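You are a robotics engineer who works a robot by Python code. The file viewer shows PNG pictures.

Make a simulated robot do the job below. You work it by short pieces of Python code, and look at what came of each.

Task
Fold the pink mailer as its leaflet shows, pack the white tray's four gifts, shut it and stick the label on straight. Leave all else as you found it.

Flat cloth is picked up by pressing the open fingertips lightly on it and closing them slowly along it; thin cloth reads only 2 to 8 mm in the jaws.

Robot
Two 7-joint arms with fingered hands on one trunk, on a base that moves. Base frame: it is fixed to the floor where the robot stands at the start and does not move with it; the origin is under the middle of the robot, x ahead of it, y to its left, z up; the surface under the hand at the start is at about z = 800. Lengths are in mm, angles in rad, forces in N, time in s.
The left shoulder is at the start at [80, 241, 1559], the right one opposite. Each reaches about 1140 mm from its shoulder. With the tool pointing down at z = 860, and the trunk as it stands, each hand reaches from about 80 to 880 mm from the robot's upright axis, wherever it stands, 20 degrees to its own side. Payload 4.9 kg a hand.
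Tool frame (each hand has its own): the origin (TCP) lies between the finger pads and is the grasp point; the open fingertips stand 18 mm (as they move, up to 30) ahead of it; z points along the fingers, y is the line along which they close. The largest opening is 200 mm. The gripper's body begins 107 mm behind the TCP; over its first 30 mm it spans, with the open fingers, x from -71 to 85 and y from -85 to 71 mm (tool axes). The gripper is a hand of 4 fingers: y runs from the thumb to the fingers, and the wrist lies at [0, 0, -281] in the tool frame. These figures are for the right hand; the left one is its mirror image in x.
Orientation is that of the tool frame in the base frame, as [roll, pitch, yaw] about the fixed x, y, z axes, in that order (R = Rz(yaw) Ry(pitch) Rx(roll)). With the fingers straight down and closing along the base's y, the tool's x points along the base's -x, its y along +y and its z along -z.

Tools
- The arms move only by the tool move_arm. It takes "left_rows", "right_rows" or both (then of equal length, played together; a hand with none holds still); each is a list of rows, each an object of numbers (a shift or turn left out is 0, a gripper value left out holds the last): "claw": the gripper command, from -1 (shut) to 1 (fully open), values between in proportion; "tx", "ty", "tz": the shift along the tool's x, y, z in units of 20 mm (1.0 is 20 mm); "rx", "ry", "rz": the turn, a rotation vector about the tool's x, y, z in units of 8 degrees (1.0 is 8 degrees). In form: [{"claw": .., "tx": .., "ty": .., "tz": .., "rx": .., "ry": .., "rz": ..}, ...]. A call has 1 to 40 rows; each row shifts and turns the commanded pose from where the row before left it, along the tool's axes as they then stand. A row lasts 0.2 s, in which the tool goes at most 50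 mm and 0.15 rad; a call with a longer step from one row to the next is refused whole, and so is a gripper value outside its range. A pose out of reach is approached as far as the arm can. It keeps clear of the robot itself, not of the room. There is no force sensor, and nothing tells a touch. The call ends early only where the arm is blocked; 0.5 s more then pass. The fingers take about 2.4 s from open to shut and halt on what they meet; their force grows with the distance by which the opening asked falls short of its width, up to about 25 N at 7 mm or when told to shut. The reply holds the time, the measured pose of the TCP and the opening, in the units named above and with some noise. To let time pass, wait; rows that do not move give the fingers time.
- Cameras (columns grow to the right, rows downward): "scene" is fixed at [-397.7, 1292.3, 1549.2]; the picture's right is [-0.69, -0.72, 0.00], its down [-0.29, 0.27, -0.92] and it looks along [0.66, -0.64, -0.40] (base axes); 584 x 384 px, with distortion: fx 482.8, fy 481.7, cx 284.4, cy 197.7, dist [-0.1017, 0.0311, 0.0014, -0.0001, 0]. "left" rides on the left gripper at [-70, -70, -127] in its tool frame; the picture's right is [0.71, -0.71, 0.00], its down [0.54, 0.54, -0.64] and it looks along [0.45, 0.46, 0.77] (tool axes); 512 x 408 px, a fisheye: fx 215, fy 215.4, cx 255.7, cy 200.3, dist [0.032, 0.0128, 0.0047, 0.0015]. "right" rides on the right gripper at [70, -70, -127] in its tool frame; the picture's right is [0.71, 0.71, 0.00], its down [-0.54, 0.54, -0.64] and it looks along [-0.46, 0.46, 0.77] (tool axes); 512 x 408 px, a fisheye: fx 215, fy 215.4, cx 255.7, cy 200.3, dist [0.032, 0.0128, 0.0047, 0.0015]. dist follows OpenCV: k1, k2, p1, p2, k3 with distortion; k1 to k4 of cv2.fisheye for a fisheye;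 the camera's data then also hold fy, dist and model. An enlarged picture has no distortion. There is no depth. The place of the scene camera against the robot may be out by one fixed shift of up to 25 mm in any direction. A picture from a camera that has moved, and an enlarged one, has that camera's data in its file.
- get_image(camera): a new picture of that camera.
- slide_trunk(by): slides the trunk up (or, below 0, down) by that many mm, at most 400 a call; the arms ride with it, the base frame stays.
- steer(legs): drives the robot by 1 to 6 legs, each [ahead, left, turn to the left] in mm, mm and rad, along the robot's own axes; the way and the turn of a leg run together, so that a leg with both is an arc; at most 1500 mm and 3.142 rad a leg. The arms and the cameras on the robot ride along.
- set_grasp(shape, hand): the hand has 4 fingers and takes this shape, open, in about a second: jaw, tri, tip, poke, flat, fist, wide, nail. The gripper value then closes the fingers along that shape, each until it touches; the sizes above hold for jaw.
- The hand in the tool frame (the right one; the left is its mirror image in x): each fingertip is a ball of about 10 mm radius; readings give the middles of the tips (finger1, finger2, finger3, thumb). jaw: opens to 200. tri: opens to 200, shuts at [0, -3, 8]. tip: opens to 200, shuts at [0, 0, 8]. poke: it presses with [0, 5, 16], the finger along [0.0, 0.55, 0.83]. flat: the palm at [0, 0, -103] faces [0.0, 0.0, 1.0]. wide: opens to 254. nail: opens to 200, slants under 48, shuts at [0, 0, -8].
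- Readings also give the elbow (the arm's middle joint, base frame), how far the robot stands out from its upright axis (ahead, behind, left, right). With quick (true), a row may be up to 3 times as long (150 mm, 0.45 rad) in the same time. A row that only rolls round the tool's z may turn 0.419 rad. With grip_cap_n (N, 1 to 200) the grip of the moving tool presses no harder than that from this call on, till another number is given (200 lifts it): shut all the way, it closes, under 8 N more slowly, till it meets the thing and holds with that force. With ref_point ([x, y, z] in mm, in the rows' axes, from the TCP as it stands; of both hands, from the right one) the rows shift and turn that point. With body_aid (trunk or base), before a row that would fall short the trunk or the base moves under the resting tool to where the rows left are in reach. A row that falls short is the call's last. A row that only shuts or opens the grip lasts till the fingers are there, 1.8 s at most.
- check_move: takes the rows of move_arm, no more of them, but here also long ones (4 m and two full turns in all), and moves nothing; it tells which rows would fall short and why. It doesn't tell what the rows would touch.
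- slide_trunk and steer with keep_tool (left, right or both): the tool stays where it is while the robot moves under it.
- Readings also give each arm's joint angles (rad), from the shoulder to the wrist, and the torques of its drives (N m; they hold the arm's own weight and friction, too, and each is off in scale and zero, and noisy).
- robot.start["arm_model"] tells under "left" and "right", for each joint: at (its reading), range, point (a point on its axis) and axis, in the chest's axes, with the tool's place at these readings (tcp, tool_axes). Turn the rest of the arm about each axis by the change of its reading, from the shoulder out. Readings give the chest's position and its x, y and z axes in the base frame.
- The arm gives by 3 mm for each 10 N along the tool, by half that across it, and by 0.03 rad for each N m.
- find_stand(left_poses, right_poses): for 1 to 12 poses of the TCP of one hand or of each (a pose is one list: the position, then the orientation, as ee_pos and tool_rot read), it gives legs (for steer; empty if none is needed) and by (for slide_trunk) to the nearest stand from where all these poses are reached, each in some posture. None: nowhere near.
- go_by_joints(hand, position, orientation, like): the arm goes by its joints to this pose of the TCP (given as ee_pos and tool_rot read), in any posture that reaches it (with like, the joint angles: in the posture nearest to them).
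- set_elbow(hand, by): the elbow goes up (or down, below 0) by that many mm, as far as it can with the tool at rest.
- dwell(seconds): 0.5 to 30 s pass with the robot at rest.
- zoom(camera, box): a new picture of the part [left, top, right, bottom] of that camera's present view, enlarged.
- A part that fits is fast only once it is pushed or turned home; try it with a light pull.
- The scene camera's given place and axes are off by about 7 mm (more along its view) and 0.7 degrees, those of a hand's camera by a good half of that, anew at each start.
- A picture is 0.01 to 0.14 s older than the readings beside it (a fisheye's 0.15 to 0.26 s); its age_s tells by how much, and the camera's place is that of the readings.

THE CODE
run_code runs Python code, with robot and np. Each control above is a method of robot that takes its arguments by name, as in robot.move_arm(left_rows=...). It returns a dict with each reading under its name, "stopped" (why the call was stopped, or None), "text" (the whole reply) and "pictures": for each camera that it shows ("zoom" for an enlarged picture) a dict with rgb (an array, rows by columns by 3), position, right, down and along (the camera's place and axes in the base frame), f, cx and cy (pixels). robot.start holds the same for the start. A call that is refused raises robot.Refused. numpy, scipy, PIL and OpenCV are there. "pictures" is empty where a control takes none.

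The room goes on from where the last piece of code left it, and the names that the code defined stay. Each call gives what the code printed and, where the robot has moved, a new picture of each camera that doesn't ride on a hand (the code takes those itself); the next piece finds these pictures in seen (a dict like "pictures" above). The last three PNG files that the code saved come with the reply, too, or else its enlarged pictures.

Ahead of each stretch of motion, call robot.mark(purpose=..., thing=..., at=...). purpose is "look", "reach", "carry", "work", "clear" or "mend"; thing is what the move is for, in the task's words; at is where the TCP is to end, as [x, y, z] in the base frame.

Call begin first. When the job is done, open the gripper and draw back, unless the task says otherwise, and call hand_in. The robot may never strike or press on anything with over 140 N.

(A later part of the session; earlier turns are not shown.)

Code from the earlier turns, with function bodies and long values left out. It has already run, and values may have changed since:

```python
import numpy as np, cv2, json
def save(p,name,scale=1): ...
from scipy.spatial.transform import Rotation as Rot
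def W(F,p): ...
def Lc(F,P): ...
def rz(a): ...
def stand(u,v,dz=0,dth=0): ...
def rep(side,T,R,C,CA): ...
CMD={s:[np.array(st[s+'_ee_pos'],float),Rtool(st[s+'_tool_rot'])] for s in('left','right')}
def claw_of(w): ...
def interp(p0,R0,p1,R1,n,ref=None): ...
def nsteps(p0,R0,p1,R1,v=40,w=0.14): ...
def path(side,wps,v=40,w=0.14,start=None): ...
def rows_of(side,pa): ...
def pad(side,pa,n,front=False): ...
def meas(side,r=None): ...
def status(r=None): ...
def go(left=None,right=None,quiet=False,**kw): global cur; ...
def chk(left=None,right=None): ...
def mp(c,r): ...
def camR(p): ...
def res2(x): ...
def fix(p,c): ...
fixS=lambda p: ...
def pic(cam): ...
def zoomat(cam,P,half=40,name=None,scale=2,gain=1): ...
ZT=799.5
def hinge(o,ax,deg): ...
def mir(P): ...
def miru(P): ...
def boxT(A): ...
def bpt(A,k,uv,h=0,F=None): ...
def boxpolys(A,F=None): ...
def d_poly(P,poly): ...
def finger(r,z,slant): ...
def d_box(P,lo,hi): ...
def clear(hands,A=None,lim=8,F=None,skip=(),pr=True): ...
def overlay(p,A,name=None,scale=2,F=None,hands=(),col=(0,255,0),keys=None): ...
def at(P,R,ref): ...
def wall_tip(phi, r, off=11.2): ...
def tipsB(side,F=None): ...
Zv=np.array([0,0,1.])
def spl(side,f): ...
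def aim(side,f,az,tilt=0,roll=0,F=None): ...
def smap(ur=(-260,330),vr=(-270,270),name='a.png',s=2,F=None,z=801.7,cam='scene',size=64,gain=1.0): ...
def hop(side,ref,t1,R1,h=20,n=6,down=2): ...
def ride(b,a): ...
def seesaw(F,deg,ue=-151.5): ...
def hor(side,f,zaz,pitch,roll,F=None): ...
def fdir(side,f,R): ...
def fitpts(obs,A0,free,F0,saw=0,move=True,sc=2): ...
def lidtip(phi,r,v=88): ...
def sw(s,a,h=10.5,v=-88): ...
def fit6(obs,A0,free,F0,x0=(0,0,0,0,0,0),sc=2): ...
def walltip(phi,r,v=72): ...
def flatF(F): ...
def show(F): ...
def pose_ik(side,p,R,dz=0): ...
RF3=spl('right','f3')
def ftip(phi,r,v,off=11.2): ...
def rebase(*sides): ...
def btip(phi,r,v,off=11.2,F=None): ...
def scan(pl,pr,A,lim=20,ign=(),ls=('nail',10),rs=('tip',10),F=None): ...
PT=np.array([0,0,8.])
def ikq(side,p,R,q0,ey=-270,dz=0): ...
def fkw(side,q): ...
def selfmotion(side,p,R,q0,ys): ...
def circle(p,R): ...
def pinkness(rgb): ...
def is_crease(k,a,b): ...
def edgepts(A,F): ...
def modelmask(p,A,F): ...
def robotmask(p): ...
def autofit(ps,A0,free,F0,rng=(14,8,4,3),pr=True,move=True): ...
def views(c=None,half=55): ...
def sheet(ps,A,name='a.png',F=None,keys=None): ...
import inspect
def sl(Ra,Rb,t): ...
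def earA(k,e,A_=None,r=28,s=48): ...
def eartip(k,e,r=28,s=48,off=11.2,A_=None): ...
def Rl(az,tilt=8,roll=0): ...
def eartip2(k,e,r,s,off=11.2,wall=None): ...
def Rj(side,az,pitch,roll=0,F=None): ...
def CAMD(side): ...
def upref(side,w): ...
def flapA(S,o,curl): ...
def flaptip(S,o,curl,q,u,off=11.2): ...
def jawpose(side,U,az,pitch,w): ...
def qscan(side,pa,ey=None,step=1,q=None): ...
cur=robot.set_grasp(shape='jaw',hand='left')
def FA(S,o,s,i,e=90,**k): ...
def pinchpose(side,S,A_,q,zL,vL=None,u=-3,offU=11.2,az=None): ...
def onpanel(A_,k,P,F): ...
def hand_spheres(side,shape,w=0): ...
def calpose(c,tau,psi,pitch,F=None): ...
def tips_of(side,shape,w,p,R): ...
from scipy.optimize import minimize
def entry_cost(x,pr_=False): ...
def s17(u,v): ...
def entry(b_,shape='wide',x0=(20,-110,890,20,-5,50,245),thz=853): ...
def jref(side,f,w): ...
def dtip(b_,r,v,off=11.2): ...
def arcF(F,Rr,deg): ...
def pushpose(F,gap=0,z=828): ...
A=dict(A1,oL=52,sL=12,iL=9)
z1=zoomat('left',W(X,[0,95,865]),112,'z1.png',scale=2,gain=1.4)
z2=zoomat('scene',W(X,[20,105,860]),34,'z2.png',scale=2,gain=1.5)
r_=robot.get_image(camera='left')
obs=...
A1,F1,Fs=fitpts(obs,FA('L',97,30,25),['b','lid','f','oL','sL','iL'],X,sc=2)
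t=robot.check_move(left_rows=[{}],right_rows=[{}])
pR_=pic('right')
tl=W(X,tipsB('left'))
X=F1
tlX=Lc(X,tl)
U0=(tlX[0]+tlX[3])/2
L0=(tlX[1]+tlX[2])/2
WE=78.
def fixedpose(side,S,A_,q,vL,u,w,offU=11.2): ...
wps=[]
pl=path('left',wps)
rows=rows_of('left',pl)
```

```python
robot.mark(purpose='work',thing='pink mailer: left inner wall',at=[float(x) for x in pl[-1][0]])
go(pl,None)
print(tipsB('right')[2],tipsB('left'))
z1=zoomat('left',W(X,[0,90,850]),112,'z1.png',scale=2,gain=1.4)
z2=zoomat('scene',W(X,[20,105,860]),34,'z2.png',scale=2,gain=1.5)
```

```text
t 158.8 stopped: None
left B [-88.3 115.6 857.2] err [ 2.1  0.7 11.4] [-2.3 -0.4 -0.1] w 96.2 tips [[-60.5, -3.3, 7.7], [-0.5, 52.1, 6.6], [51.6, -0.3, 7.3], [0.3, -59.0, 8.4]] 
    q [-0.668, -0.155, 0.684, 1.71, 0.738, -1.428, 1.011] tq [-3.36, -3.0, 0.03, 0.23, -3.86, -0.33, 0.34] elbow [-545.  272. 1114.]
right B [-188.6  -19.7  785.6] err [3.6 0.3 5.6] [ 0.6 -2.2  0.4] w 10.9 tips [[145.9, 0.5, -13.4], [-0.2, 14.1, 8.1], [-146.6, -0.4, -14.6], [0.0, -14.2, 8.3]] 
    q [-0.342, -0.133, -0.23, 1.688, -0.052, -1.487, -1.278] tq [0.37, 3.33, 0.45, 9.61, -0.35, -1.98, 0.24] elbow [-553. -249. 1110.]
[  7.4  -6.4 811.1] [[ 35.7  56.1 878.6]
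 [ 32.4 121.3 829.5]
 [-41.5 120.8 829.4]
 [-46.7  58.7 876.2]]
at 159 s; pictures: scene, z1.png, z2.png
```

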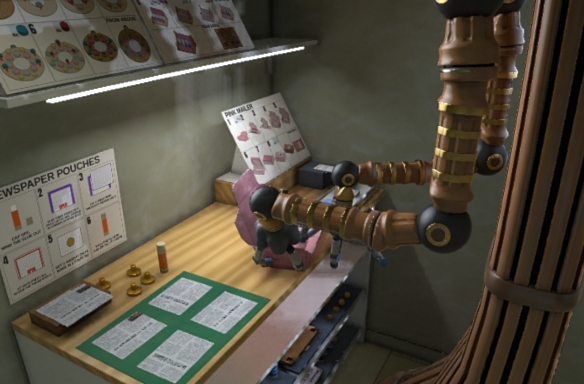

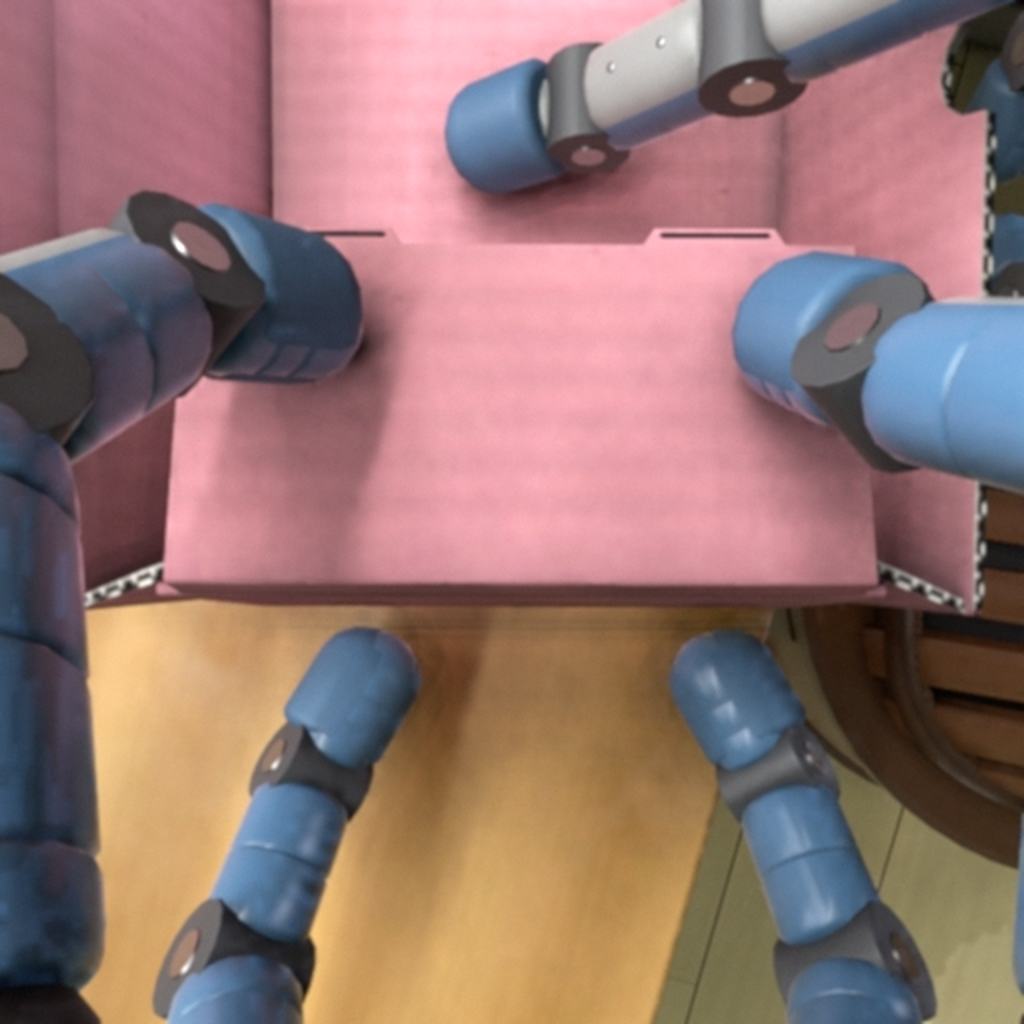

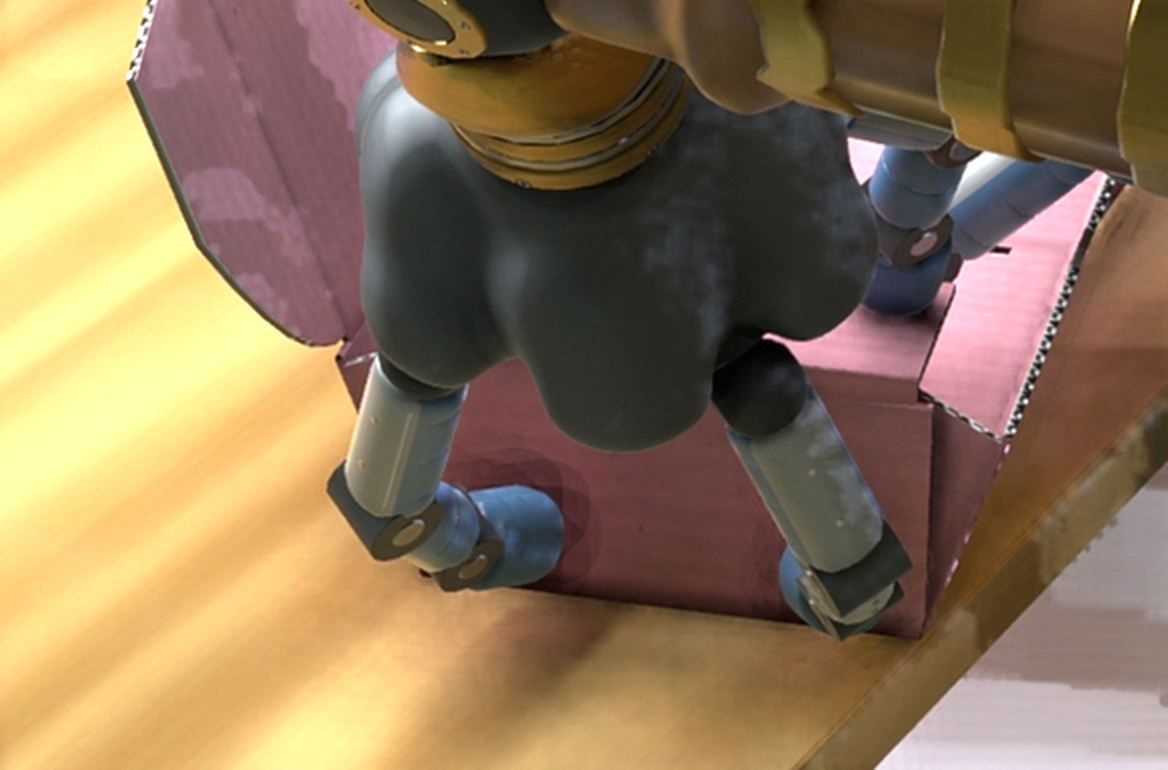

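```python
obs=[(z1,(854,247),'iL',(-60.5,239.3,-1.15)),(z1,(715,229),'iL',(-35,242.3,-1.15)),(z1,(165,583),'iL',(63.5,178.3,-1.15)),(z1,(878,586),'iL',(-63.5,178.3,-1.15)),(z1,(156,591),'oL',(68,172,-1.15)),(z1,(886,594),'oL',(-68,172,-1.15)),(z1,(977,612),'f',(-129.5,106,0)),
(z2,(420,574),'oL',(68,108.7,-1.15)),(z2,(922,637),'oL',(-68,108.7,-1.15)),(z2,(933,405),'oL',(-68,172,-1.15)),(z2,(1006,443),'f',(-129.5,106,0)),(z2,(337,356),'b',(129.7,106,0)),(z2,(130,80),'dL',(233,151,0)),(z2,(196,245),'dL',(186,151,0)),(z2,(953,283),'iL',(-60.5,239.3,-1.15)),(z2,(920,379),'iL',(-63.5,178.3,-1.15))]
A1,F1,Fs=fitpts(obs,FA('L',96,30,55),['b','lid','f','oL','sL','iL'],X,sc=2); show(F1)
overlay(z1,dict(A1,eFL=108,eBL=108),'z3.png',F=F1)
z4=zoomat('scene',W(X,[-65,100,862]),12,'z4.png',scale=2,gain=1.6)
overlay(z4,dict(A1,eFL=108,eBL=108),'z5.png',F=F1)
```

```text
shift [-0.6 -0.4 -0.2] saw 0.0 {'b': 69.3, 'lid': 0.5, 'f': 69.7, 'oL': 97.5, 'sL': 4.1, 'iL': 83.0} res [0.8 1.  0.9 0.8 1.2 0.7 0.8 1.6 0.5 0.2 1.6 0.3 0.4 0.7 1.  1.3]
box at B [-58.4  23.5   0. ] turn 15.4
at 159 s; pictures: z3.png, z4.png, z5.png
```

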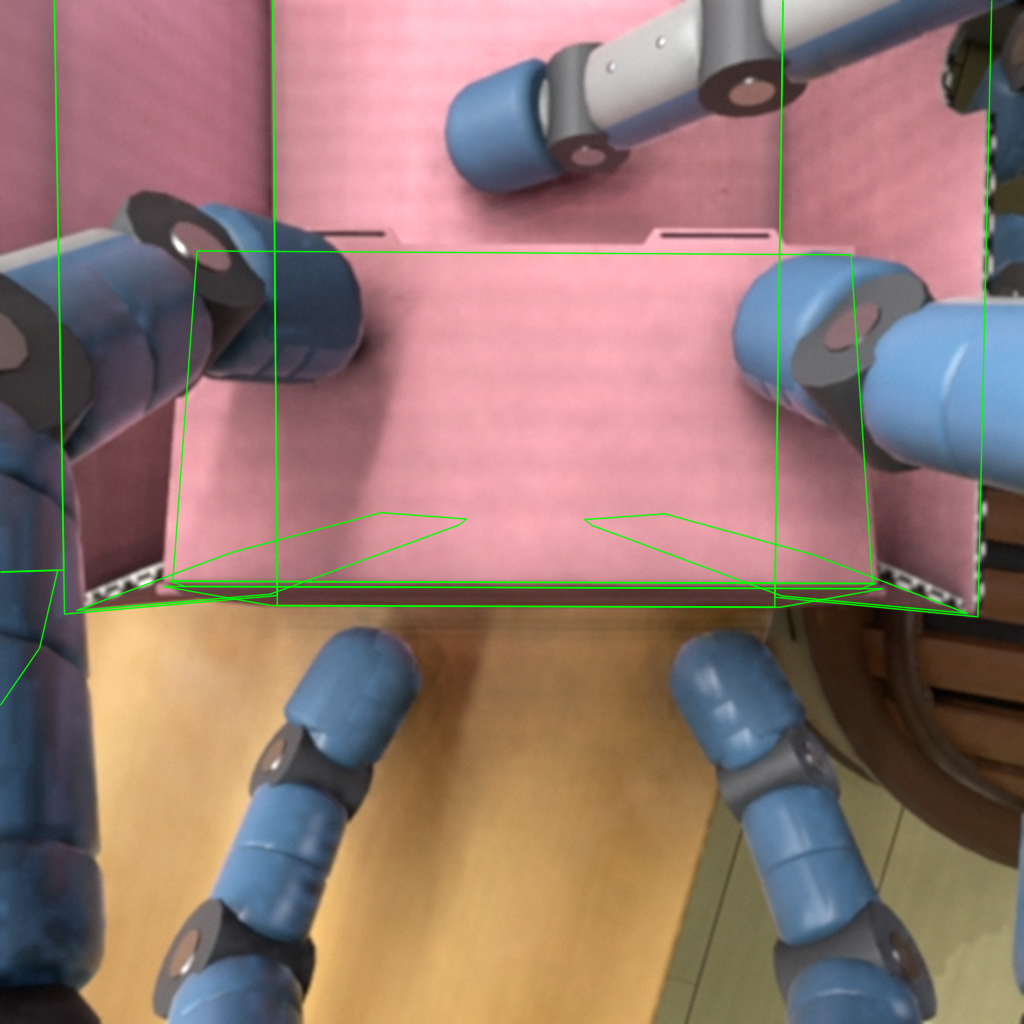

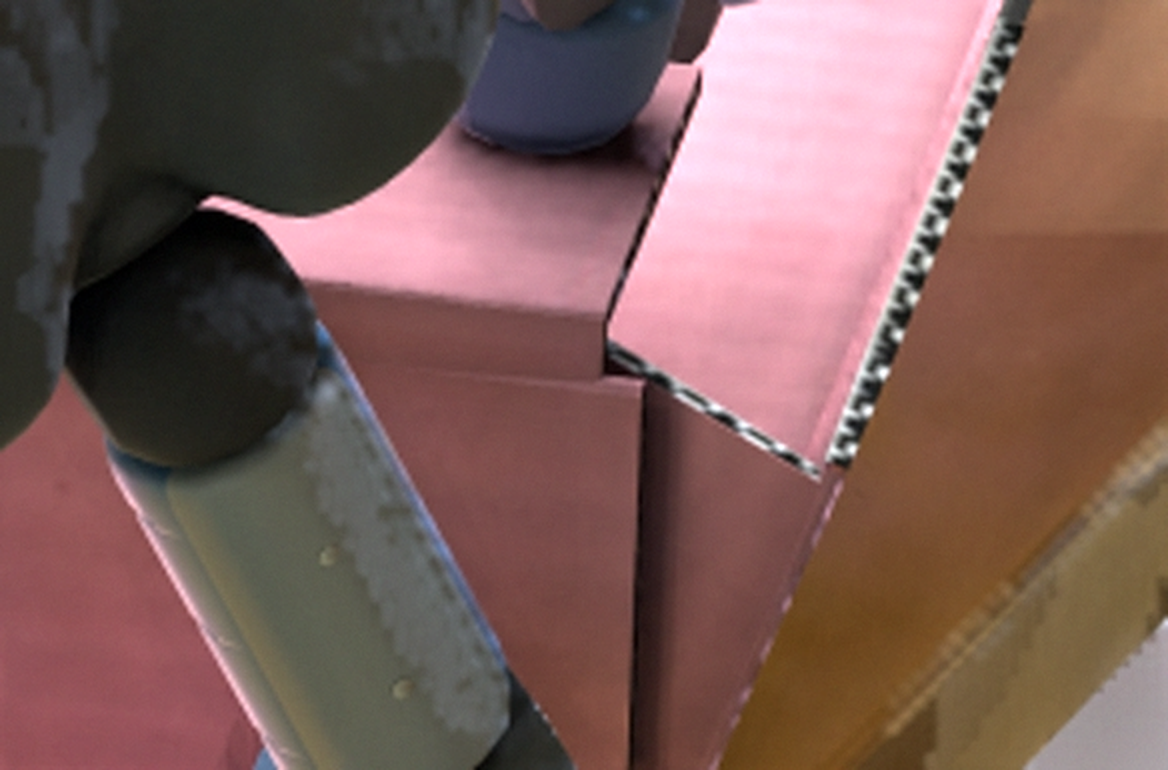

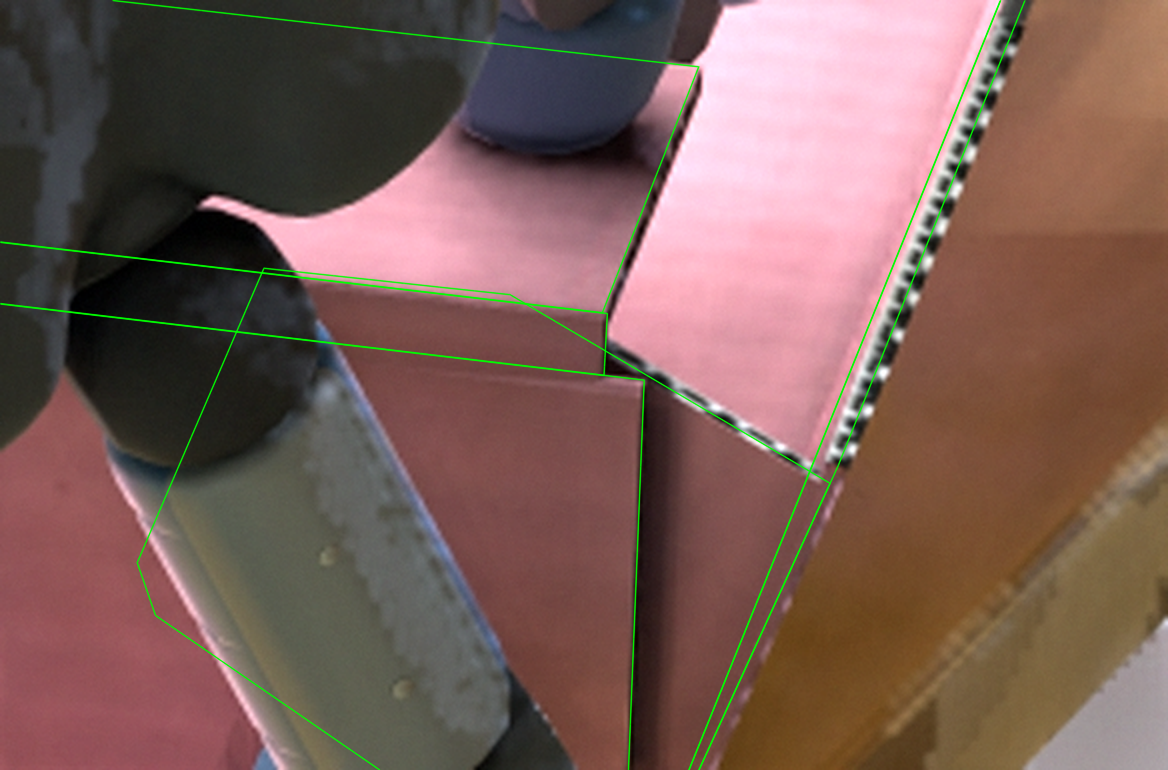

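```python
X=F1; A.update(b=A1['b'],f=A1['f'],lid=0); Ajam=dict(A1,eFL=108,eBL=108,lid=0)
pc,Rc_=CMD['right']
Ry=aim('right','f3',-45,4,0)
wr=[dict(p=at(W(X,[2,-12,860]),Rc_,RF3),n=2),dict(p=at(W(X,[-5,-50,915]),aim('right','f3',-10,2,0),RF3),R=aim('right','f3',-10,2,0),ref=RF3,n=2),dict(p=W(X,[-95,-165,935]),R=Ry,n=5)]
prA=path('right',wr)
scan(None,prA,Ajam,lim=25,ls=('jaw',90),rs=('tip',10))
clear([('right','jaw',200,*prA[-1][:2]),('left','jaw',90,*meas('left'))],Ajam,lim=25)
def cal(cu,cv,cz,tau,psi,pitch): 
    p_,R=calpose([cu,cv,ZT+cz],tau,psi,pitch); return dict(p=p_,R=R,ref=PT)
E=[(10,-212,135,-2,8,66,200,6),(50,-190,122,-2,-2,52,200,3),(50,-101,88,-2,-2,50,200,3),(6,-101,88,0,-2,50,200,3)]
prB=path('right',[dict(cal(*e[:6]),n=e[7]) for e in E],start=prA[-1][:2])
for i,a in enumerate(prB):
    t=tips_of('right','jaw',200,a[0],a[1]); c=[x for x in clear([('right','jaw',200,a[0],a[1]),('left','jaw',90,*meas('left'))],Ajam,lim=15,pr=False) if not x[1].startswith('l:')]
    print(i,t['th'].round(),t['f2'].round(),c[:4])
qscan('right',prA+prB,step=3)
```

```text
9 rows [(-10.5, 'row0', 'l:th.dist', 'iL'), (5.7, 'row0', 'l:f3.tip', 'oL'), (7.2, 'row0', 'l:f2.tip', 'table'), (9.1, 'row0', 'l:f1.dist', 'eBL'), (10.7, 'row0', 'l:f3.tip', 'base'), (11.1, 'row0', 'l:th.mid', 'eFL'), (15.3, 'row0', 'l:f1.mid', 'sL'), (16.7, 'row0', 'r:f3.tip', 'base'), (19.0, 'row0', 'r:f3.tip', 'table'), (19.5, 'row0', 'l:f3.tip', 'f'), (35.7, 'row0', 'th.prox', 'palm')]
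[(-3.1, 'l:f1.tip', 'iL'), (6.0, 'l:f3.tip', 'oL'), (14.6, 'l:f3.tip', 'eFL'), (16.1, 'l:f1.dist', 'eBL'), (17.4, 'l:f2.tip', 'table'), (18.6, 'l:f2.tip', 'base'), (21.1, 'l:f1.dist', 'sL'), (23.8, 'l:f3.tip', 'f')]
0 [-164. -242.  927.] [   8. -104.  929.] []
1 [-153. -240.  928.] [  32. -121.  931.] []
2 [-141. -237.  930.] [  56. -139.  932.] []
3 [-128. -234.  932.] [  78. -158.  932.] []
4 [-114. -231.  935.] [  99. -177.  932.] []
5 [ -99. -227.  938.] [ 119. -197.  931.] []
6 [ -86. -214.  934.] [ 133. -196.  927.] []
7 [ -73. -200.  929.] [ 147. -195.  922.] []
8 [ -60. -186.  925.] [ 160. -194.  918.] []
9 [ -60. -156.  914.] [ 160. -164.  906.] []
10 [ -60. -127.  903.] [ 160. -134.  895.] []
11 [-60. -97. 891.] [ 160. -105.  884.] [(-5.3, 'r:f2.prox', 'dR'), (5.0, 'r:f3.tip', 'iR'), (6.4, 'r:f3.tip', 'sR'), (7.3, 'r:f3.tip', 'table')]
12 [-75. -97. 890.] [ 145. -105.  885.] [(-12.7, 'r:f2.prox', 'dR'), (5.0, 'r:f3.tip', 'iR'), (6.4, 'r:f3.tip', 'sR'), (7.3, 'r:f3.tip', 'table')]
13 [-89. -97. 889.] [ 131. -105.  886.] [(-13.0, 'r:f2.mid', 'dR'), (5.0, 'r:f3.tip', 'iR'), (6.4, 'r:f3.tip', 'sR'), (7.3, 'r:f3.tip', 'table')]
14 [-104.  -97.  888.] [ 116. -105.  888.] [(-11.7, 'r:f2.mid', 'dR'), (5.0, 'r:f3.tip', 'iR'), (5.4, 'r:f2.dist', 'lid'), (6.4, 'r:f3.tip', 'sR')]
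0 [-141.   -9.  811.] [-1.15 -0.13  0.49  1.73  0.05 -1.59 -1.18] 0.0 [-529. -280. 1111.]
3 [-148.  -25.  908.] [-1.41 -0.11  0.79  1.93  0.11 -1.89 -1.02] 0.0 [-513. -281. 1112.]
6 [-116. -109.  924.] [-1.65 -0.1   1.26  1.92  0.14 -1.93 -0.86] 0.0 [-497. -281. 1113.]
8 [ -95. -165.  935.] [-1.87 -0.14  1.58  1.91  0.2  -1.92 -0.7 ] 0.33 [-480. -301. 1117.]
9 [ -77. -173.  936.] [-1.87 -0.21  1.58  1.89  0.34 -1.85 -0.55] 1.08 [-471. -333. 1123.]
10 [ -60. -182.  937.] [-1.87 -0.29  1.58  1.87  0.48 -1.76 -0.41] 1.75 [-462. -363. 1131.]
11 [ -42. -190.  939.] [-1.87 -0.35  1.58  1.84  0.6  -1.67 -0.28] 2.34 [-454. -389. 1140.]
12 [ -24. -198.  940.] [-1.87 -0.41  1.58  1.8   0.71 -1.58 -0.17] 2.87 [-447. -412. 1149.]
13 [  -7. -207.  941.] [-1.87 -0.45  1.58  1.76  0.81 -1.49 -0.06] 3.34 [-442. -430. 1158.]
14 [  11. -215.  942.] [-1.87 -0.49  1.57  1.72  0.89 -1.4   0.03] 3.78 [-437. -443. 1165.]
15 [  24. -208.  937.] [-1.87 -0.49  1.57  1.68  0.97 -1.32  0.06] 3.99 [-437. -444. 1166.]
16 [  37. -202.  933.] [-1.87 -0.49  1.57  1.63  1.04 -1.24  0.08] 4.19 [-438. -442. 1165.]
17 [  50. -195.  928.] [-1.87 -0.48  1.57  1.59  1.1  -1.17  0.1 ] 4.4 [-439. -438. 1162.]
18 [  50. -165.  916.] [-1.87 -0.41  1.57  1.59  1.05 -1.17  0.1 ] 4.42 [-446. -414. 1150.]
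19 [  50. -136.  905.] [-1.87 -0.35  1.57  1.59  1.   -1.16  0.09] 4.44 [-454. -389. 1140.]
20 [  50. -106.  894.] [-1.87 -0.29  1.57  1.58  0.95 -1.15  0.08] 4.47 [-462. -364. 1131.]
21 [  35. -106.  894.] [-1.87 -0.3   1.57  1.58  0.96 -1.2   0.08] 3.85 [-460. -367. 1132.]
22 [  21. -106.  894.] [-1.87 -0.31  1.57  1.59  0.98 -1.25  0.07] 3.24 [-459. -371. 1133.]
23 [   6. -106.  894.] [-1.87 -0.31  1.57  1.59  0.99 -1.3   0.06] 2.63 [-459. -374. 1134.]
at 159 s; pictures: none, as the robot has not moved
```

```python
def entry2(shape,x0,f2v=-136,thz=853,Ae=None):
    Ae=Ae or Ajam; wm=254 if shape=='wide' else 200
    def cost(x,pr_=False):
        cu,cv,cz,tau,psi,pitch=x; w=wm
        p_,R=calpose([cu,cv,cz],tau,psi,pitch); t=tips_of('right',shape,w,p_,R); cst=0; worst=[]
        for back in (0,20,45):
            c=clear([('right',shape,w,p_+back*(-X['R'][:,1]*0.8+Zv*0.6),R)],Ae,lim=10,pr=False); worst+=c
            cst+=sum((10-d)**2 for d,_,_ in c)
        q=onpanel(Ae,'lid',W(X,t['f2']),X)
        cst+=2*max(0,t['th'][2]-thz)**2+max(0,-100-t['th'][1])**2+max(0,f2v-t['f2'][1])**2+0.1*(tau-12)**2+0.05*(psi+4)**2+0.03*(pitch-50)**2+max(0,q[2]+18)**2+max(0,q[0]-66.5-160)**2
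        if pr_: print(np.round(x,1),t,'f2 on lid',(q-[66.5,0,0]).round(),sorted(worst)[:5])
        return cst
    s=minimize(cost,x0,method='Nelder-Mead',options=dict(maxfev=500,initial_simplex=np.vstack([x0,np.array(x0)+np.diag([8,-8,8,6,-6,6])]))); print(shape,round(s.fun,1)); cost(s.x,True); return s.x
e1=entry2('wide',(30,-108,875,15,-8,54)); e2=entry2('wide',(30,-112,865,10,-10,62))
```

```text
wide 354.7
[  24.2 -117.2  873.2   13.8   -9.9   59.1] {'f1': array([ 22.9,  -6.5, 955.7]), 'f2': array([ 150.3, -148. ,  920.1]), 'f3': array([  15.6, -243.9,  819.1]), 'th': array([-111.8, -102.3,  854.6])} f2 on lid [ 141. -148.  -36.] [(-3.6, 'r:f2.mid', 'dR'), (7.8, 'r:f3.tip', 'iR'), (7.9, 'r:th.dist', 'f'), (9.0, 'r:th.dist', 'eFR'), (9.4, 'r:f2.mid', 'dR')]
wide 335.9
[  27.2 -117.2  864.1    9.4   -8.8   63. ] {'f1': array([ 32.2,  -2.3, 940.3]), 'f2': array([ 157.1, -145.1,  901.4]), 'f3': array([  14.9, -246.7,  817.7]), 'th': array([-110. , -103.8,  856.6])} f2 on lid [ 126. -145.  -49.] [(-3.3, 'r:f2.mid', 'dR'), (6.3, 'r:th.dist', 'f'), (7.5, 'r:f3.tip', 'iR'), (7.6, 'r:th.dist', 'eFR'), (8.2, 'r:f3.tip', 'table')]
at 159 s; pictures: none, as the robot has not moved
```

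```python
def calL(cu,cv,cz,tau,psi,pitch,F=None):
    F=F or X; R=np.array([[0,1,0],[0,0,-1],[-1,0,0.]])  # x=down, y=+u, z=-v
    R=Rot.from_euler('z',psi,degrees=True).as_matrix()@Rot.from_euler('y',-tau,degrees=True).as_matrix()@Rot.from_euler('x',pitch,degrees=True).as_matrix()@R
    R=F['R']@R; return dict(p=at(W(F,[cu,cv,ZT+cz]),R,PT),R=R,ref=PT)
print(np.linalg.det(calL(0,0,0,0,0,0)['R']))
Arest=FA('L',77,12,70,e=86,b=70,f=70,lid=0)
pm,Rm_=meas('left'); print(Lc(X,CMD['left'][0]),Lc(X,pm))
Rrel=Rj('left',-90,52)
wl=[dict(p=W(X,[-6,99,884]),R=Rrel,n=2),dict(p=W(X,[-4,140,915]),R=Rrel,n=2)]
EL=[(22,186,140,-5,0,54,5,dict(g=170,g0=93)),(52,188,118,-9,2,51,2,dict(g=200,g0=170)),(50,102,89,-9,2,50,3,{})]
wl+=[dict(calL(*e[:6]),n=e[6],**e[7]) for e in EL]
pl=path('left',wl); ws=[93]*4+list(np.linspace(93,170,6)[1:])+[185,200,200,200,200]
for i,(a,w) in enumerate(zip(pl,ws)):
    t=tips_of('left','jaw',w,a[0],a[1]); c=[x for x in clear([('left','jaw',w,a[0],a[1]),('right','tip',10,*meas('right'))],Arest if i>1 else Ajam,lim=14,pr=False) if not x[1].startswith('r:')]
    print(i,t['th'].round(),t['f2'].round(),c[:4])
SW=[(34,102,89,-7,2,50,200,75),(18,102,89,-4,2,50,200,80),(5,102,88,3,2,50,200,85),(3,102,86,11,2,50,200,88),(2,102,84,17,2,50,200,90),(-1,102,74,14,2,50,168,90),(-2,102,67,11,2,49,140,90)]
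for e in SW:
    d=calL(*e[:6]); t=tips_of('left','jaw',e[6],d['p'],d['R']); c=[x for x in clear([('left','jaw',e[6],d['p'],d['R']),('right','tip',10,*meas('right'))],dict(Arest,b=e[7],f=70 if e[6]>190 else 78 if e[6]>150 else 88),lim=12,pr=False) if not x[1].startswith('r:')]
    print(e[:4],t['th'].round(),t['f2'].round(),c[:5])
rows=rows_of('left',pl); print(len(rows),max(np.linalg.norm([r['tx'],r['ty'],r['tz']])*20 for r in rows),max(np.linalg.norm([r['rx'],r['ry'],r['rz']])*8 for r in rows))
chk(pl+path('left',[dict(calL(*e[:6]),n=1) for e in SW],start=pl[-1][:2]),None)
```

```text
1.0
[ -6.61911808  96.63919542 845.82296842] [ -4.3817312   96.75574393 857.2       ]
0 [-46.  61. 882.] [ 34. 125. 835.] [(4.7, 'l:f1.tip', 'iL'), (9.4, 'l:f3.tip', 'oL'), (36.1, 'th.prox', 'palm')]
1 [-46.  63. 902.] [ 34. 126. 853.] [(12.4, 'l:f3.tip', 'oL')]
2 [-45.  83. 918.] [ 35. 146. 869.] [(11.9, 'l:f2.tip', 'sL'), (11.9, 'l:f3.tip', 'iL'), (12.8, 'l:f2.tip', 'oL')]
3 [-44. 104. 933.] [ 36. 167. 884.] []
4 [-50. 116. 939.] [ 53. 175. 891.] []
5 [-57. 130. 943.] [ 70. 181. 899.] []
6 [-63. 146. 946.] [ 86. 185. 908.] []
7 [-69. 165. 948.] [102. 187. 919.] []
8 [-73. 186. 948.] [117. 186. 931.] []
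9 [-65. 185. 941.] [139. 189. 916.] []
10 [-57. 184. 935.] [161. 192. 900.] []
11 [-57. 156. 925.] [160. 163. 891.] []
12 [-58. 127. 915.] [159. 134. 881.] []
13 [-59.  98. 906.] [159. 106. 871.] [(1.8, 'l:f2.prox', 'dL'), (9.2, 'l:f3.tip', 'table')]
(34, 102, 89, -7) [-75.  98. 902.] [143. 106. 875.] [(-0.2, 'l:f2.prox', 'dL'), (8.8, 'l:f3.tip', 'table')]
(18, 102, 89, -4) [-92.  98. 896.] [128. 106. 881.] [(-4.5, 'l:f2.prox', 'dL'), (8.5, 'l:f3.tip', 'table'), (36.5, 'th.tip', 'palm')]
(5, 102, 88, 3) [-105.   98.  882.] [115. 106. 893.] [(-7.3, 'l:f2.prox', 'dL'), (7.4, 'l:f3.tip', 'table'), (36.2, 'th.tip', 'palm')]
(3, 102, 86, 11) [-105.   98.  864.] [111. 106. 906.] [(-11.1, 'l:f2.prox', 'dL'), (6.3, 'l:th.tip', 'f'), (6.6, 'l:f3.tip', 'table'), (9.2, 'l:th.tip', 'eFL')]
(2, 102, 84, 17) [-103.   98.  851.] [107. 106. 916.] [(-13.1, 'l:f2.prox', 'dL'), (3.8, 'l:th.dist', 'f'), (4.7, 'l:th.dist', 'eFL'), (6.4, 'l:f3.tip', 'table')]
(-1, 102, 74, 14) [-92.  99. 851.] [ 90. 105. 896.] [(-11.6, 'l:f2.prox', 'dL'), (2.0, 'l:th.dist', 'f'), (2.4, 'l:th.dist', 'eFL'), (5.4, 'l:f3.tip', 'table')]
(-2, 102, 67, 11) [-80.  99. 851.] [ 76. 105. 882.] [(-10.5, 'l:f2.prox', 'dL'), (1.1, 'l:th.tip', 'f'), (1.2, 'l:f2.tip', 'lid'), (1.5, 'l:th.dist', 'eFL'), (4.0, 'l:f2.tip', 'iL')]
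14 30.235864025430786 8.44306552468894
every row is in reach
left fingertips at the last pose, as now bent (base frame): [[486.0, 410.0, 904.0], [511.0, 483.0, 876.0], [452.0, 491.0, 833.0], [421.0, 422.0, 854.0]]
at 159 s; pictures: scene
```

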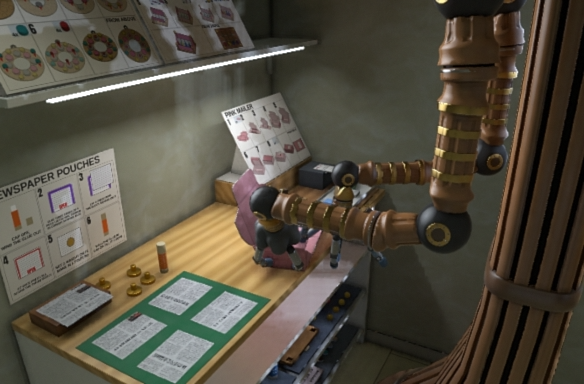

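```python
EL=[(22,186,140,-5,0,54,5,dict(g=170,g0=93)),(58,190,118,-9,2,51,2,dict(g=200,g0=170))]
wl=wl[:2]+[dict(calL(*e[:6]),n=e[6],**e[7]) for e in EL]
pl=path('left',wl)
robot.mark(purpose='reach',thing='pink mailer: front and back walls',at=[float(x) for x in pl[-1][0]])
go(pl,None)
print(tipsB('right')[2],tipsB('left'))
z1=zoomat('left',W(X,[20,90,860]),110,'z1.png',scale=2,gain=1.3)
ps=views(W(X,[20,30,860])); sheet(ps,Arest,'a.png')
```

```text
t 161.6 stopped: None
left B [-50.6 225.1 921.3] err [ 3.  -2.2 -2.3] [-0.2  0.4 -0.1] w 171.0 tips [[-100.1, -0.2, 8.2], [0.0, 99.2, 8.4], [101.2, -0.3, 8.9], [-0.2, -99.9, 8.5]] 
    q [-0.536, 0.147, 1.011, 1.637, 0.562, -1.925, 0.052] tq [-1.29, 11.62, -0.21, 12.09, 1.27, -0.44, 0.42] elbow [-439.  216. 1122.]
right B [-190.2  -21.7  782.6] err [ 2.  -1.7  2.6] [ 0.6 -2.1  0.2] w 10.9 tips [[145.9, 0.5, -13.4], [-0.2, 14.1, 8.1], [-148.4, 0.7, -14.9], [0.0, -14.2, 8.3]] 
    q [-0.342, -0.138, -0.23, 1.696, -0.054, -1.491, -1.274] tq [0.77, 5.82, 0.12, 10.09, -0.24, -1.53, 0.1] elbow [-560. -249. 1112.]
[  7.8  -7.  808.3] [[ 73.  109.6 977.2]
 [158.  190.1 898.5]
 [ 46.8 264.8 851.7]
 [-38.2 183.4 931.4]]
at 162 s; pictures: scene, z1.png, a.png
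```

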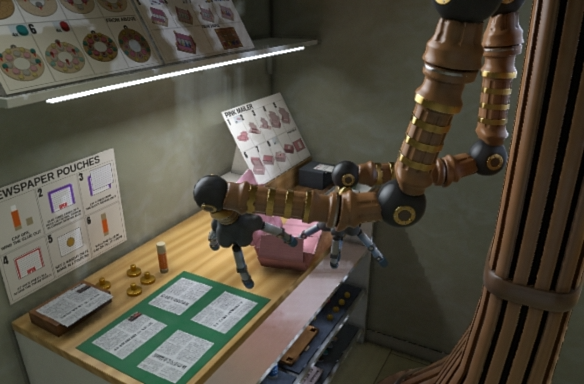

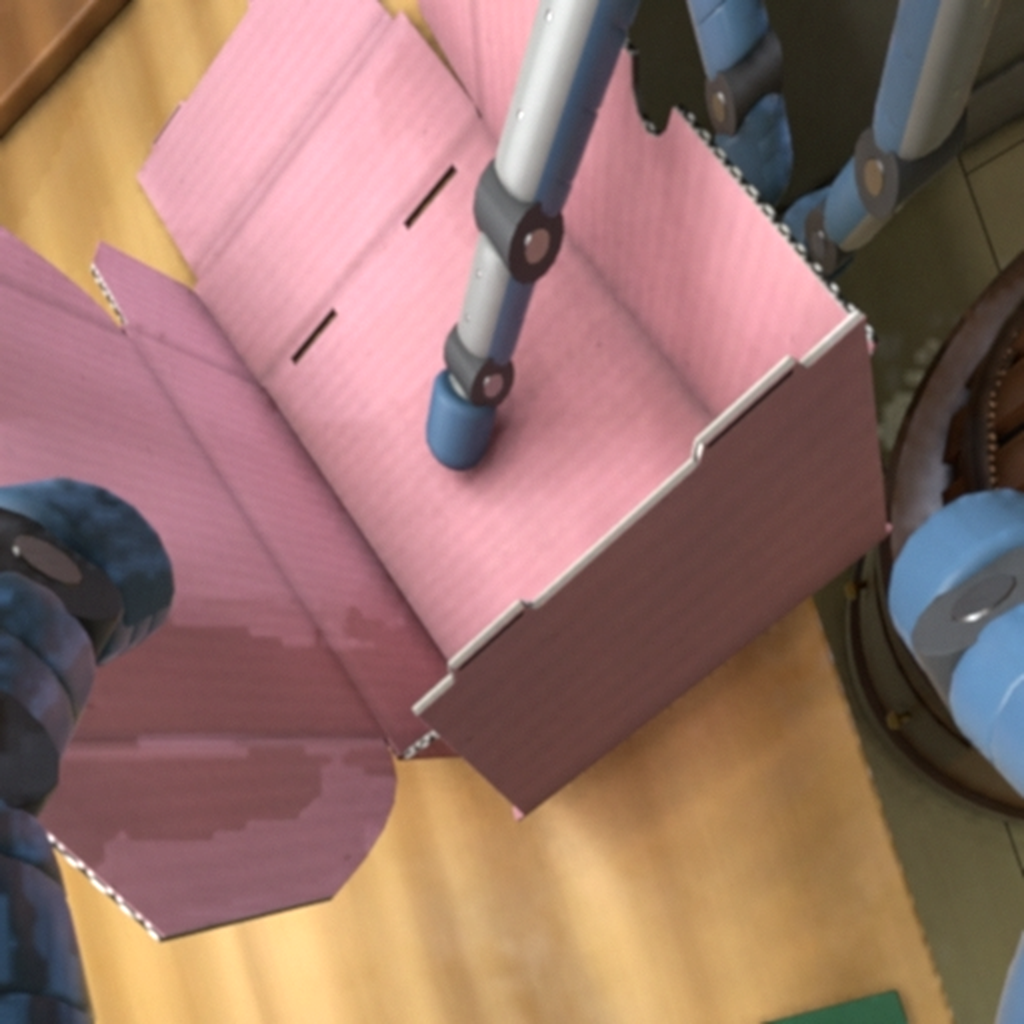

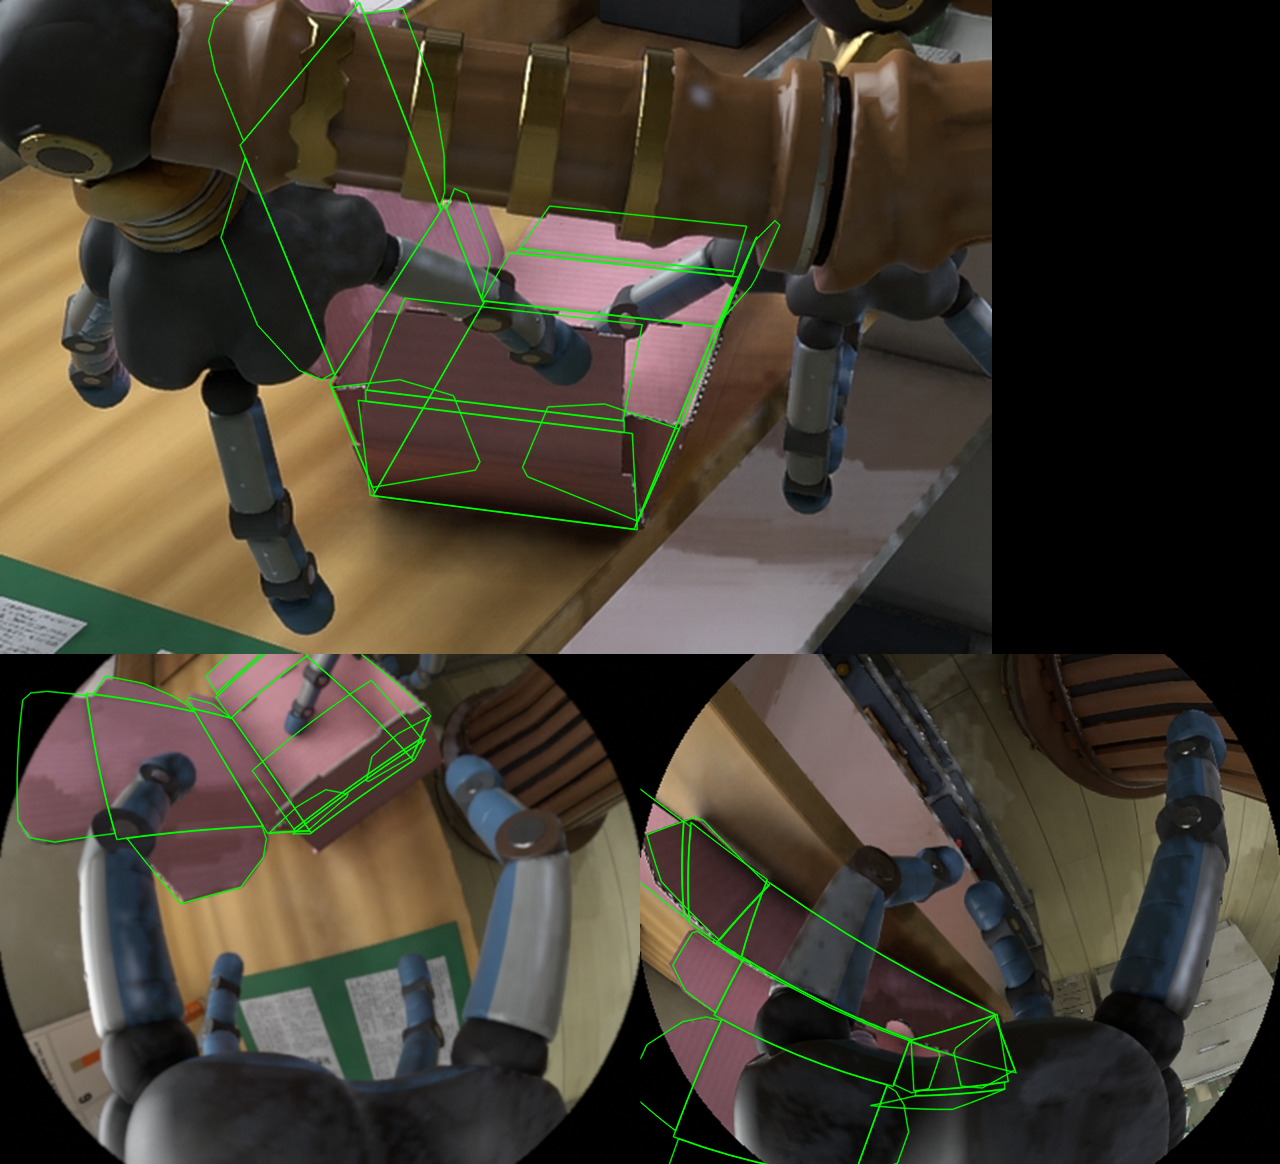

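```python
p=ps[0]
obs=[(z1,(414,711),'iL',(60.5,239.3,0)),(z1,(862,316),'iL',(-60.5,239.3,0)),(z1,(518,820),'oL',(68,172,0)),(z1,(891,528),'oL',(-68,172,0)),(z1,(314,337),'base',(35,-102)),(z1,(430,198),'base',(-35,-102)),(z1,(160,939),'dL',(233,151,0)),(z1,(333,899),'dL',(186,151,0)),(z1,(399,757),'b',(129.7,106,0)),(z1,(874,348),'f',(-129.5,106,0)),
(p,s17(374,311),'iL',(60.5,239.3,0)),(p,s17(624,337),'iL',(-60.5,239.3,0)),(p,s17(634,476),'oL',(-68,172,-1.15)),(p,s17(686,428),'f',(-129.5,106,0)),(p,s17(372,495),'oL',(68,108.7,-1.15))]
A1,F1,Fs=fitpts(obs,dict(Arest,oL=55,sL=0,iL=60),['b','lid','f','oL','sL','iL'],X,sc=2); show(F1)
overlay(z1,A1,'z3.png',F=F1)
print(Lc(F1,bpt(A1,'iL',(0,239.3),0,F1)).round(),Lc(F1,bpt(A1,'iL',(0,178.3),0,F1)).round())
```

```text
shift [-1.4 -0.7  0.9] saw 0.0 {'b': 70.1, 'lid': -0.8, 'f': 70.5, 'oL': 54.3, 'sL': 6.2, 'iL': 50.8} res [0.5 0.6 1.3 0.2 1.2 1.2 1.  0.7 0.9 0.8 0.1 0.2 2.1 2.1 2.3]
box at B [-59.8  22.9   0. ] turn 16.4
[  0. 127. 914.] [ -0. 149. 858.]
at 162 s; pictures: z3.png
```

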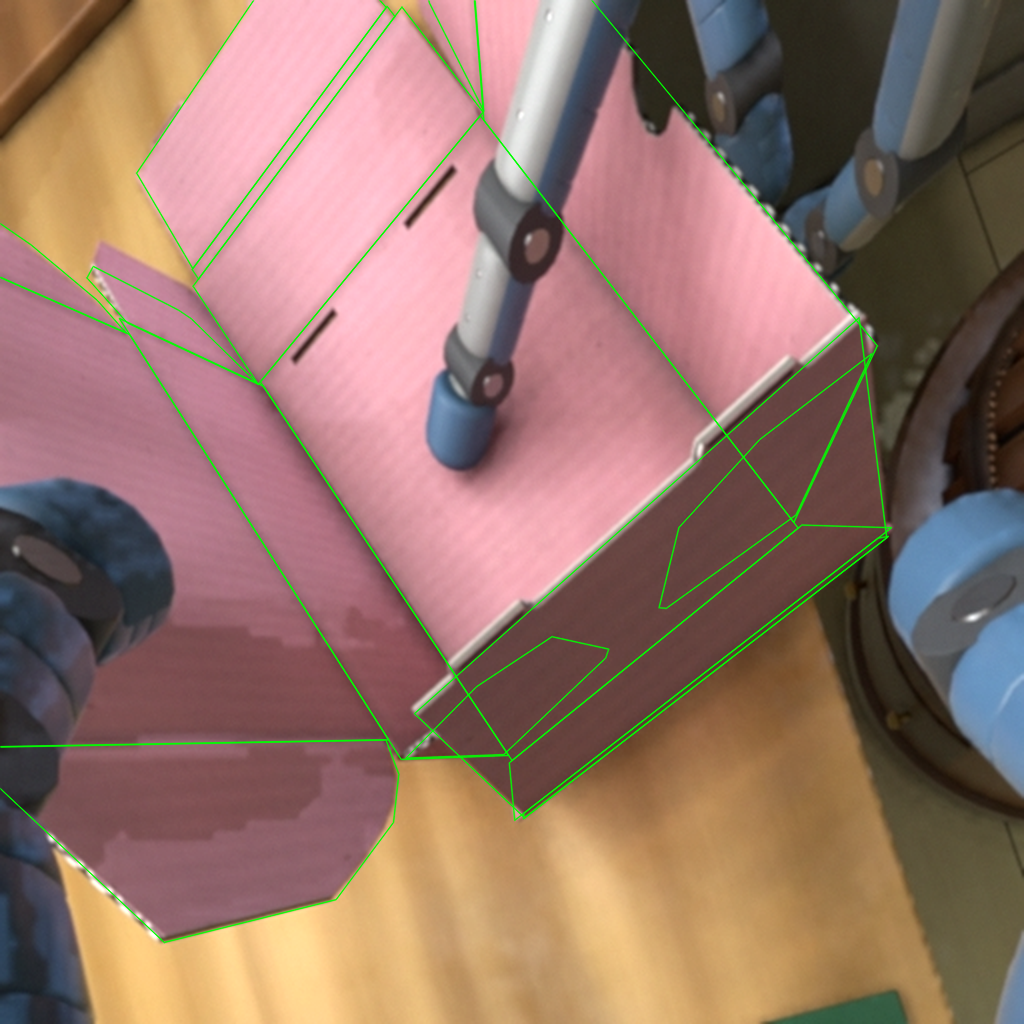

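```python
X=F1; A.update(b=A1['b'],f=A1['f'],lid=0); rebase('left')
def FL(o,s,i,**k): return FA('L',o,s,i,e=float(np.clip(77+(o-58)*.42,77,90)),**k)
SW=[((62,166,100,-3,1,50),FL(54,6,51),1),((62,143,99,-3,1,50),FL(56,6,52),1),((62,118,96,-3,1,50),FL(71,8,54),1),((62,100,89,-2.5,1,50),FL(87,10,56),1),
    ((48,102,90,-8,1,50),FL(81,8,54,b=73),1),((32,102,90,-11,1,50),FL(76,6,51,b=77),1),((17,102,89,-6,2,50),FL(76,6,51,b=81),1),((7,102,88,2,2,50),FL(76,6,51,b=85),1),((3,102,86,10,2,50),FL(76,6,51,b=88),1),((1,102,84,17,2,50),FL(76,6,51,b=90),1)]
pl=path('left',[dict(calL(*e),n=n) for e,_,n in SW])
for (e,A_,n),a in zip(SW,pl):
    t=tips_of('left','jaw',200,a[0],a[1]); c=[x for x in clear([('left','jaw',200,a[0],a[1]),('right','tip',10,*meas('right'))],A_,lim=12,pr=False) if not x[1].startswith('r:')]
    print(e[:4],t['th'].round(),t['f2'].round(),c[:5])
rows=rows_of('left',pl); print(len(rows),max(np.linalg.norm([r['tx'],r['ty'],r['tz']])*20 for r in rows),max(np.linalg.norm([r['rx'],r['ry'],r['rz']])*8 for r in rows))
chk(pl,None)
```

```text
(62, 166, 100, -3) [-48. 164. 905.] [172. 168. 894.] []
(62, 143, 99, -3) [-48. 141. 904.] [172. 145. 893.] [(1.9, 'l:th.tip', 'iL')]
(62, 118, 96, -3) [-48. 116. 901.] [172. 120. 890.] [(1.9, 'l:th.tip', 'iL')]
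(62, 100, 89, -2.5) [-48.  98. 893.] [172. 102. 884.] [(1.5, 'l:f2.prox', 'dL'), (3.5, 'l:th.tip', 'iL'), (8.4, 'l:f3.tip', 'table')]
(48, 102, 90, -8) [-61. 100. 905.] [157. 104. 874.] [(4.7, 'l:f2.prox', 'dL'), (5.9, 'l:th.tip', 'iL'), (10.0, 'l:f3.tip', 'table')]
(32, 102, 90, -11) [-76. 100. 910.] [140. 104. 868.] [(4.3, 'l:f2.prox', 'dL'), (7.1, 'l:th.tip', 'iL'), (10.6, 'l:f3.tip', 'table')]
(17, 102, 89, -6) [-92.  98. 900.] [126. 106. 877.] [(-1.4, 'l:f2.prox', 'dL'), (8.7, 'l:f3.tip', 'table'), (33.8, 'th.tip', 'palm')]
(7, 102, 88, 2) [-103.   98.  884.] [117. 106. 891.] [(-7.1, 'l:f2.prox', 'dL'), (7.3, 'l:f3.tip', 'table'), (33.9, 'th.tip', 'palm')]
(3, 102, 86, 10) [-105.   98.  866.] [111. 106. 905.] [(-9.8, 'l:f2.prox', 'dL'), (6.4, 'l:f3.tip', 'table'), (7.7, 'l:th.tip', 'f'), (10.6, 'l:th.tip', 'eFL')]
(1, 102, 84, 17) [-104.   98.  851.] [106. 106. 916.] [(-12.1, 'l:f2.prox', 'dL'), (5.3, 'l:th.dist', 'f'), (6.2, 'l:th.dist', 'eFL'), (6.4, 'l:f3.tip', 'table')]
10 25.866826293127673 8.000000000000014
every row is in reach
left fingertips at the last pose, as now bent (base frame): [[497.0, 374.0, 951.0], [553.0, 514.0, 917.0], [435.0, 536.0, 817.0], [380.0, 396.0, 852.0]]
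at 162 s; pictures: scene
```

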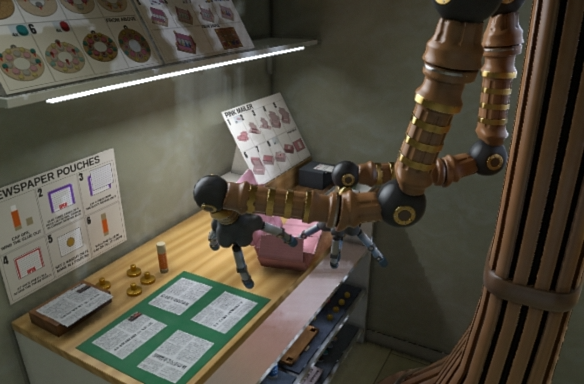

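```python
SW[3]=((63,100,88,-1.5,1,50),SW[3][1],2)
pl=path('left',[dict(calL(*e),n=n) for e,_,n in SW])
pl=[(a,b_,1.0) for a,b_,_ in pl]
robot.mark(purpose='reach',thing='pink mailer: front and back walls',at=[float(x) for x in pl[-1][0]])
go(pl,None)
print(tipsB('right')[2],tipsB('left'))
z1=zoomat('left',W(X,[0,90,860]),130,'z1.png',scale=2,gain=1.3)
ps=views(W(X,[20,30,860])); sheet(ps,FL(76,6,51,b=82),'a.png')
```

```text
t 164.5 stopped: None
left B [-93.1 127.  890.1] err [-2.2  1.7  0.7] [0.1 0.4 0.1] w 199.2 tips [[-109.2, 0.3, 9.1], [1.4, 110.1, 7.2], [109.5, 0.0, 8.0], [0.0, -109.6, 7.8]] 
    q [-0.764, -0.391, 0.621, 1.908, 0.771, -1.054, 0.255] tq [-2.04, 1.62, 3.19, 13.81, 1.3, 0.74, 0.21] elbow [-618.  343. 1131.]
right B [-187.3  -19.5  787.5] err [4.9 0.5 7.5] [ 0.9 -3.4  0.2] w 10.9 tips [[145.9, 0.5, -13.4], [-0.2, 14.1, 8.1], [-141.1, 0.0, -8.9], [0.0, -14.2, 8.3]] 
    q [-0.344, -0.147, -0.23, 1.709, -0.061, -1.475, -1.274] tq [0.18, 2.65, 0.39, 6.65, -0.17, -2.04, 0.15] elbow [-558. -251. 1109.]
[  5.3  -6.2 809.9] [[ -17.1   19.   950.4]
 [ 104.8  109.7  915.5]
 [  16.4  189.1  817.1]
 [-105.6  100.6  852.9]]
at 165 s; pictures: scene, z1.png, a.png
```

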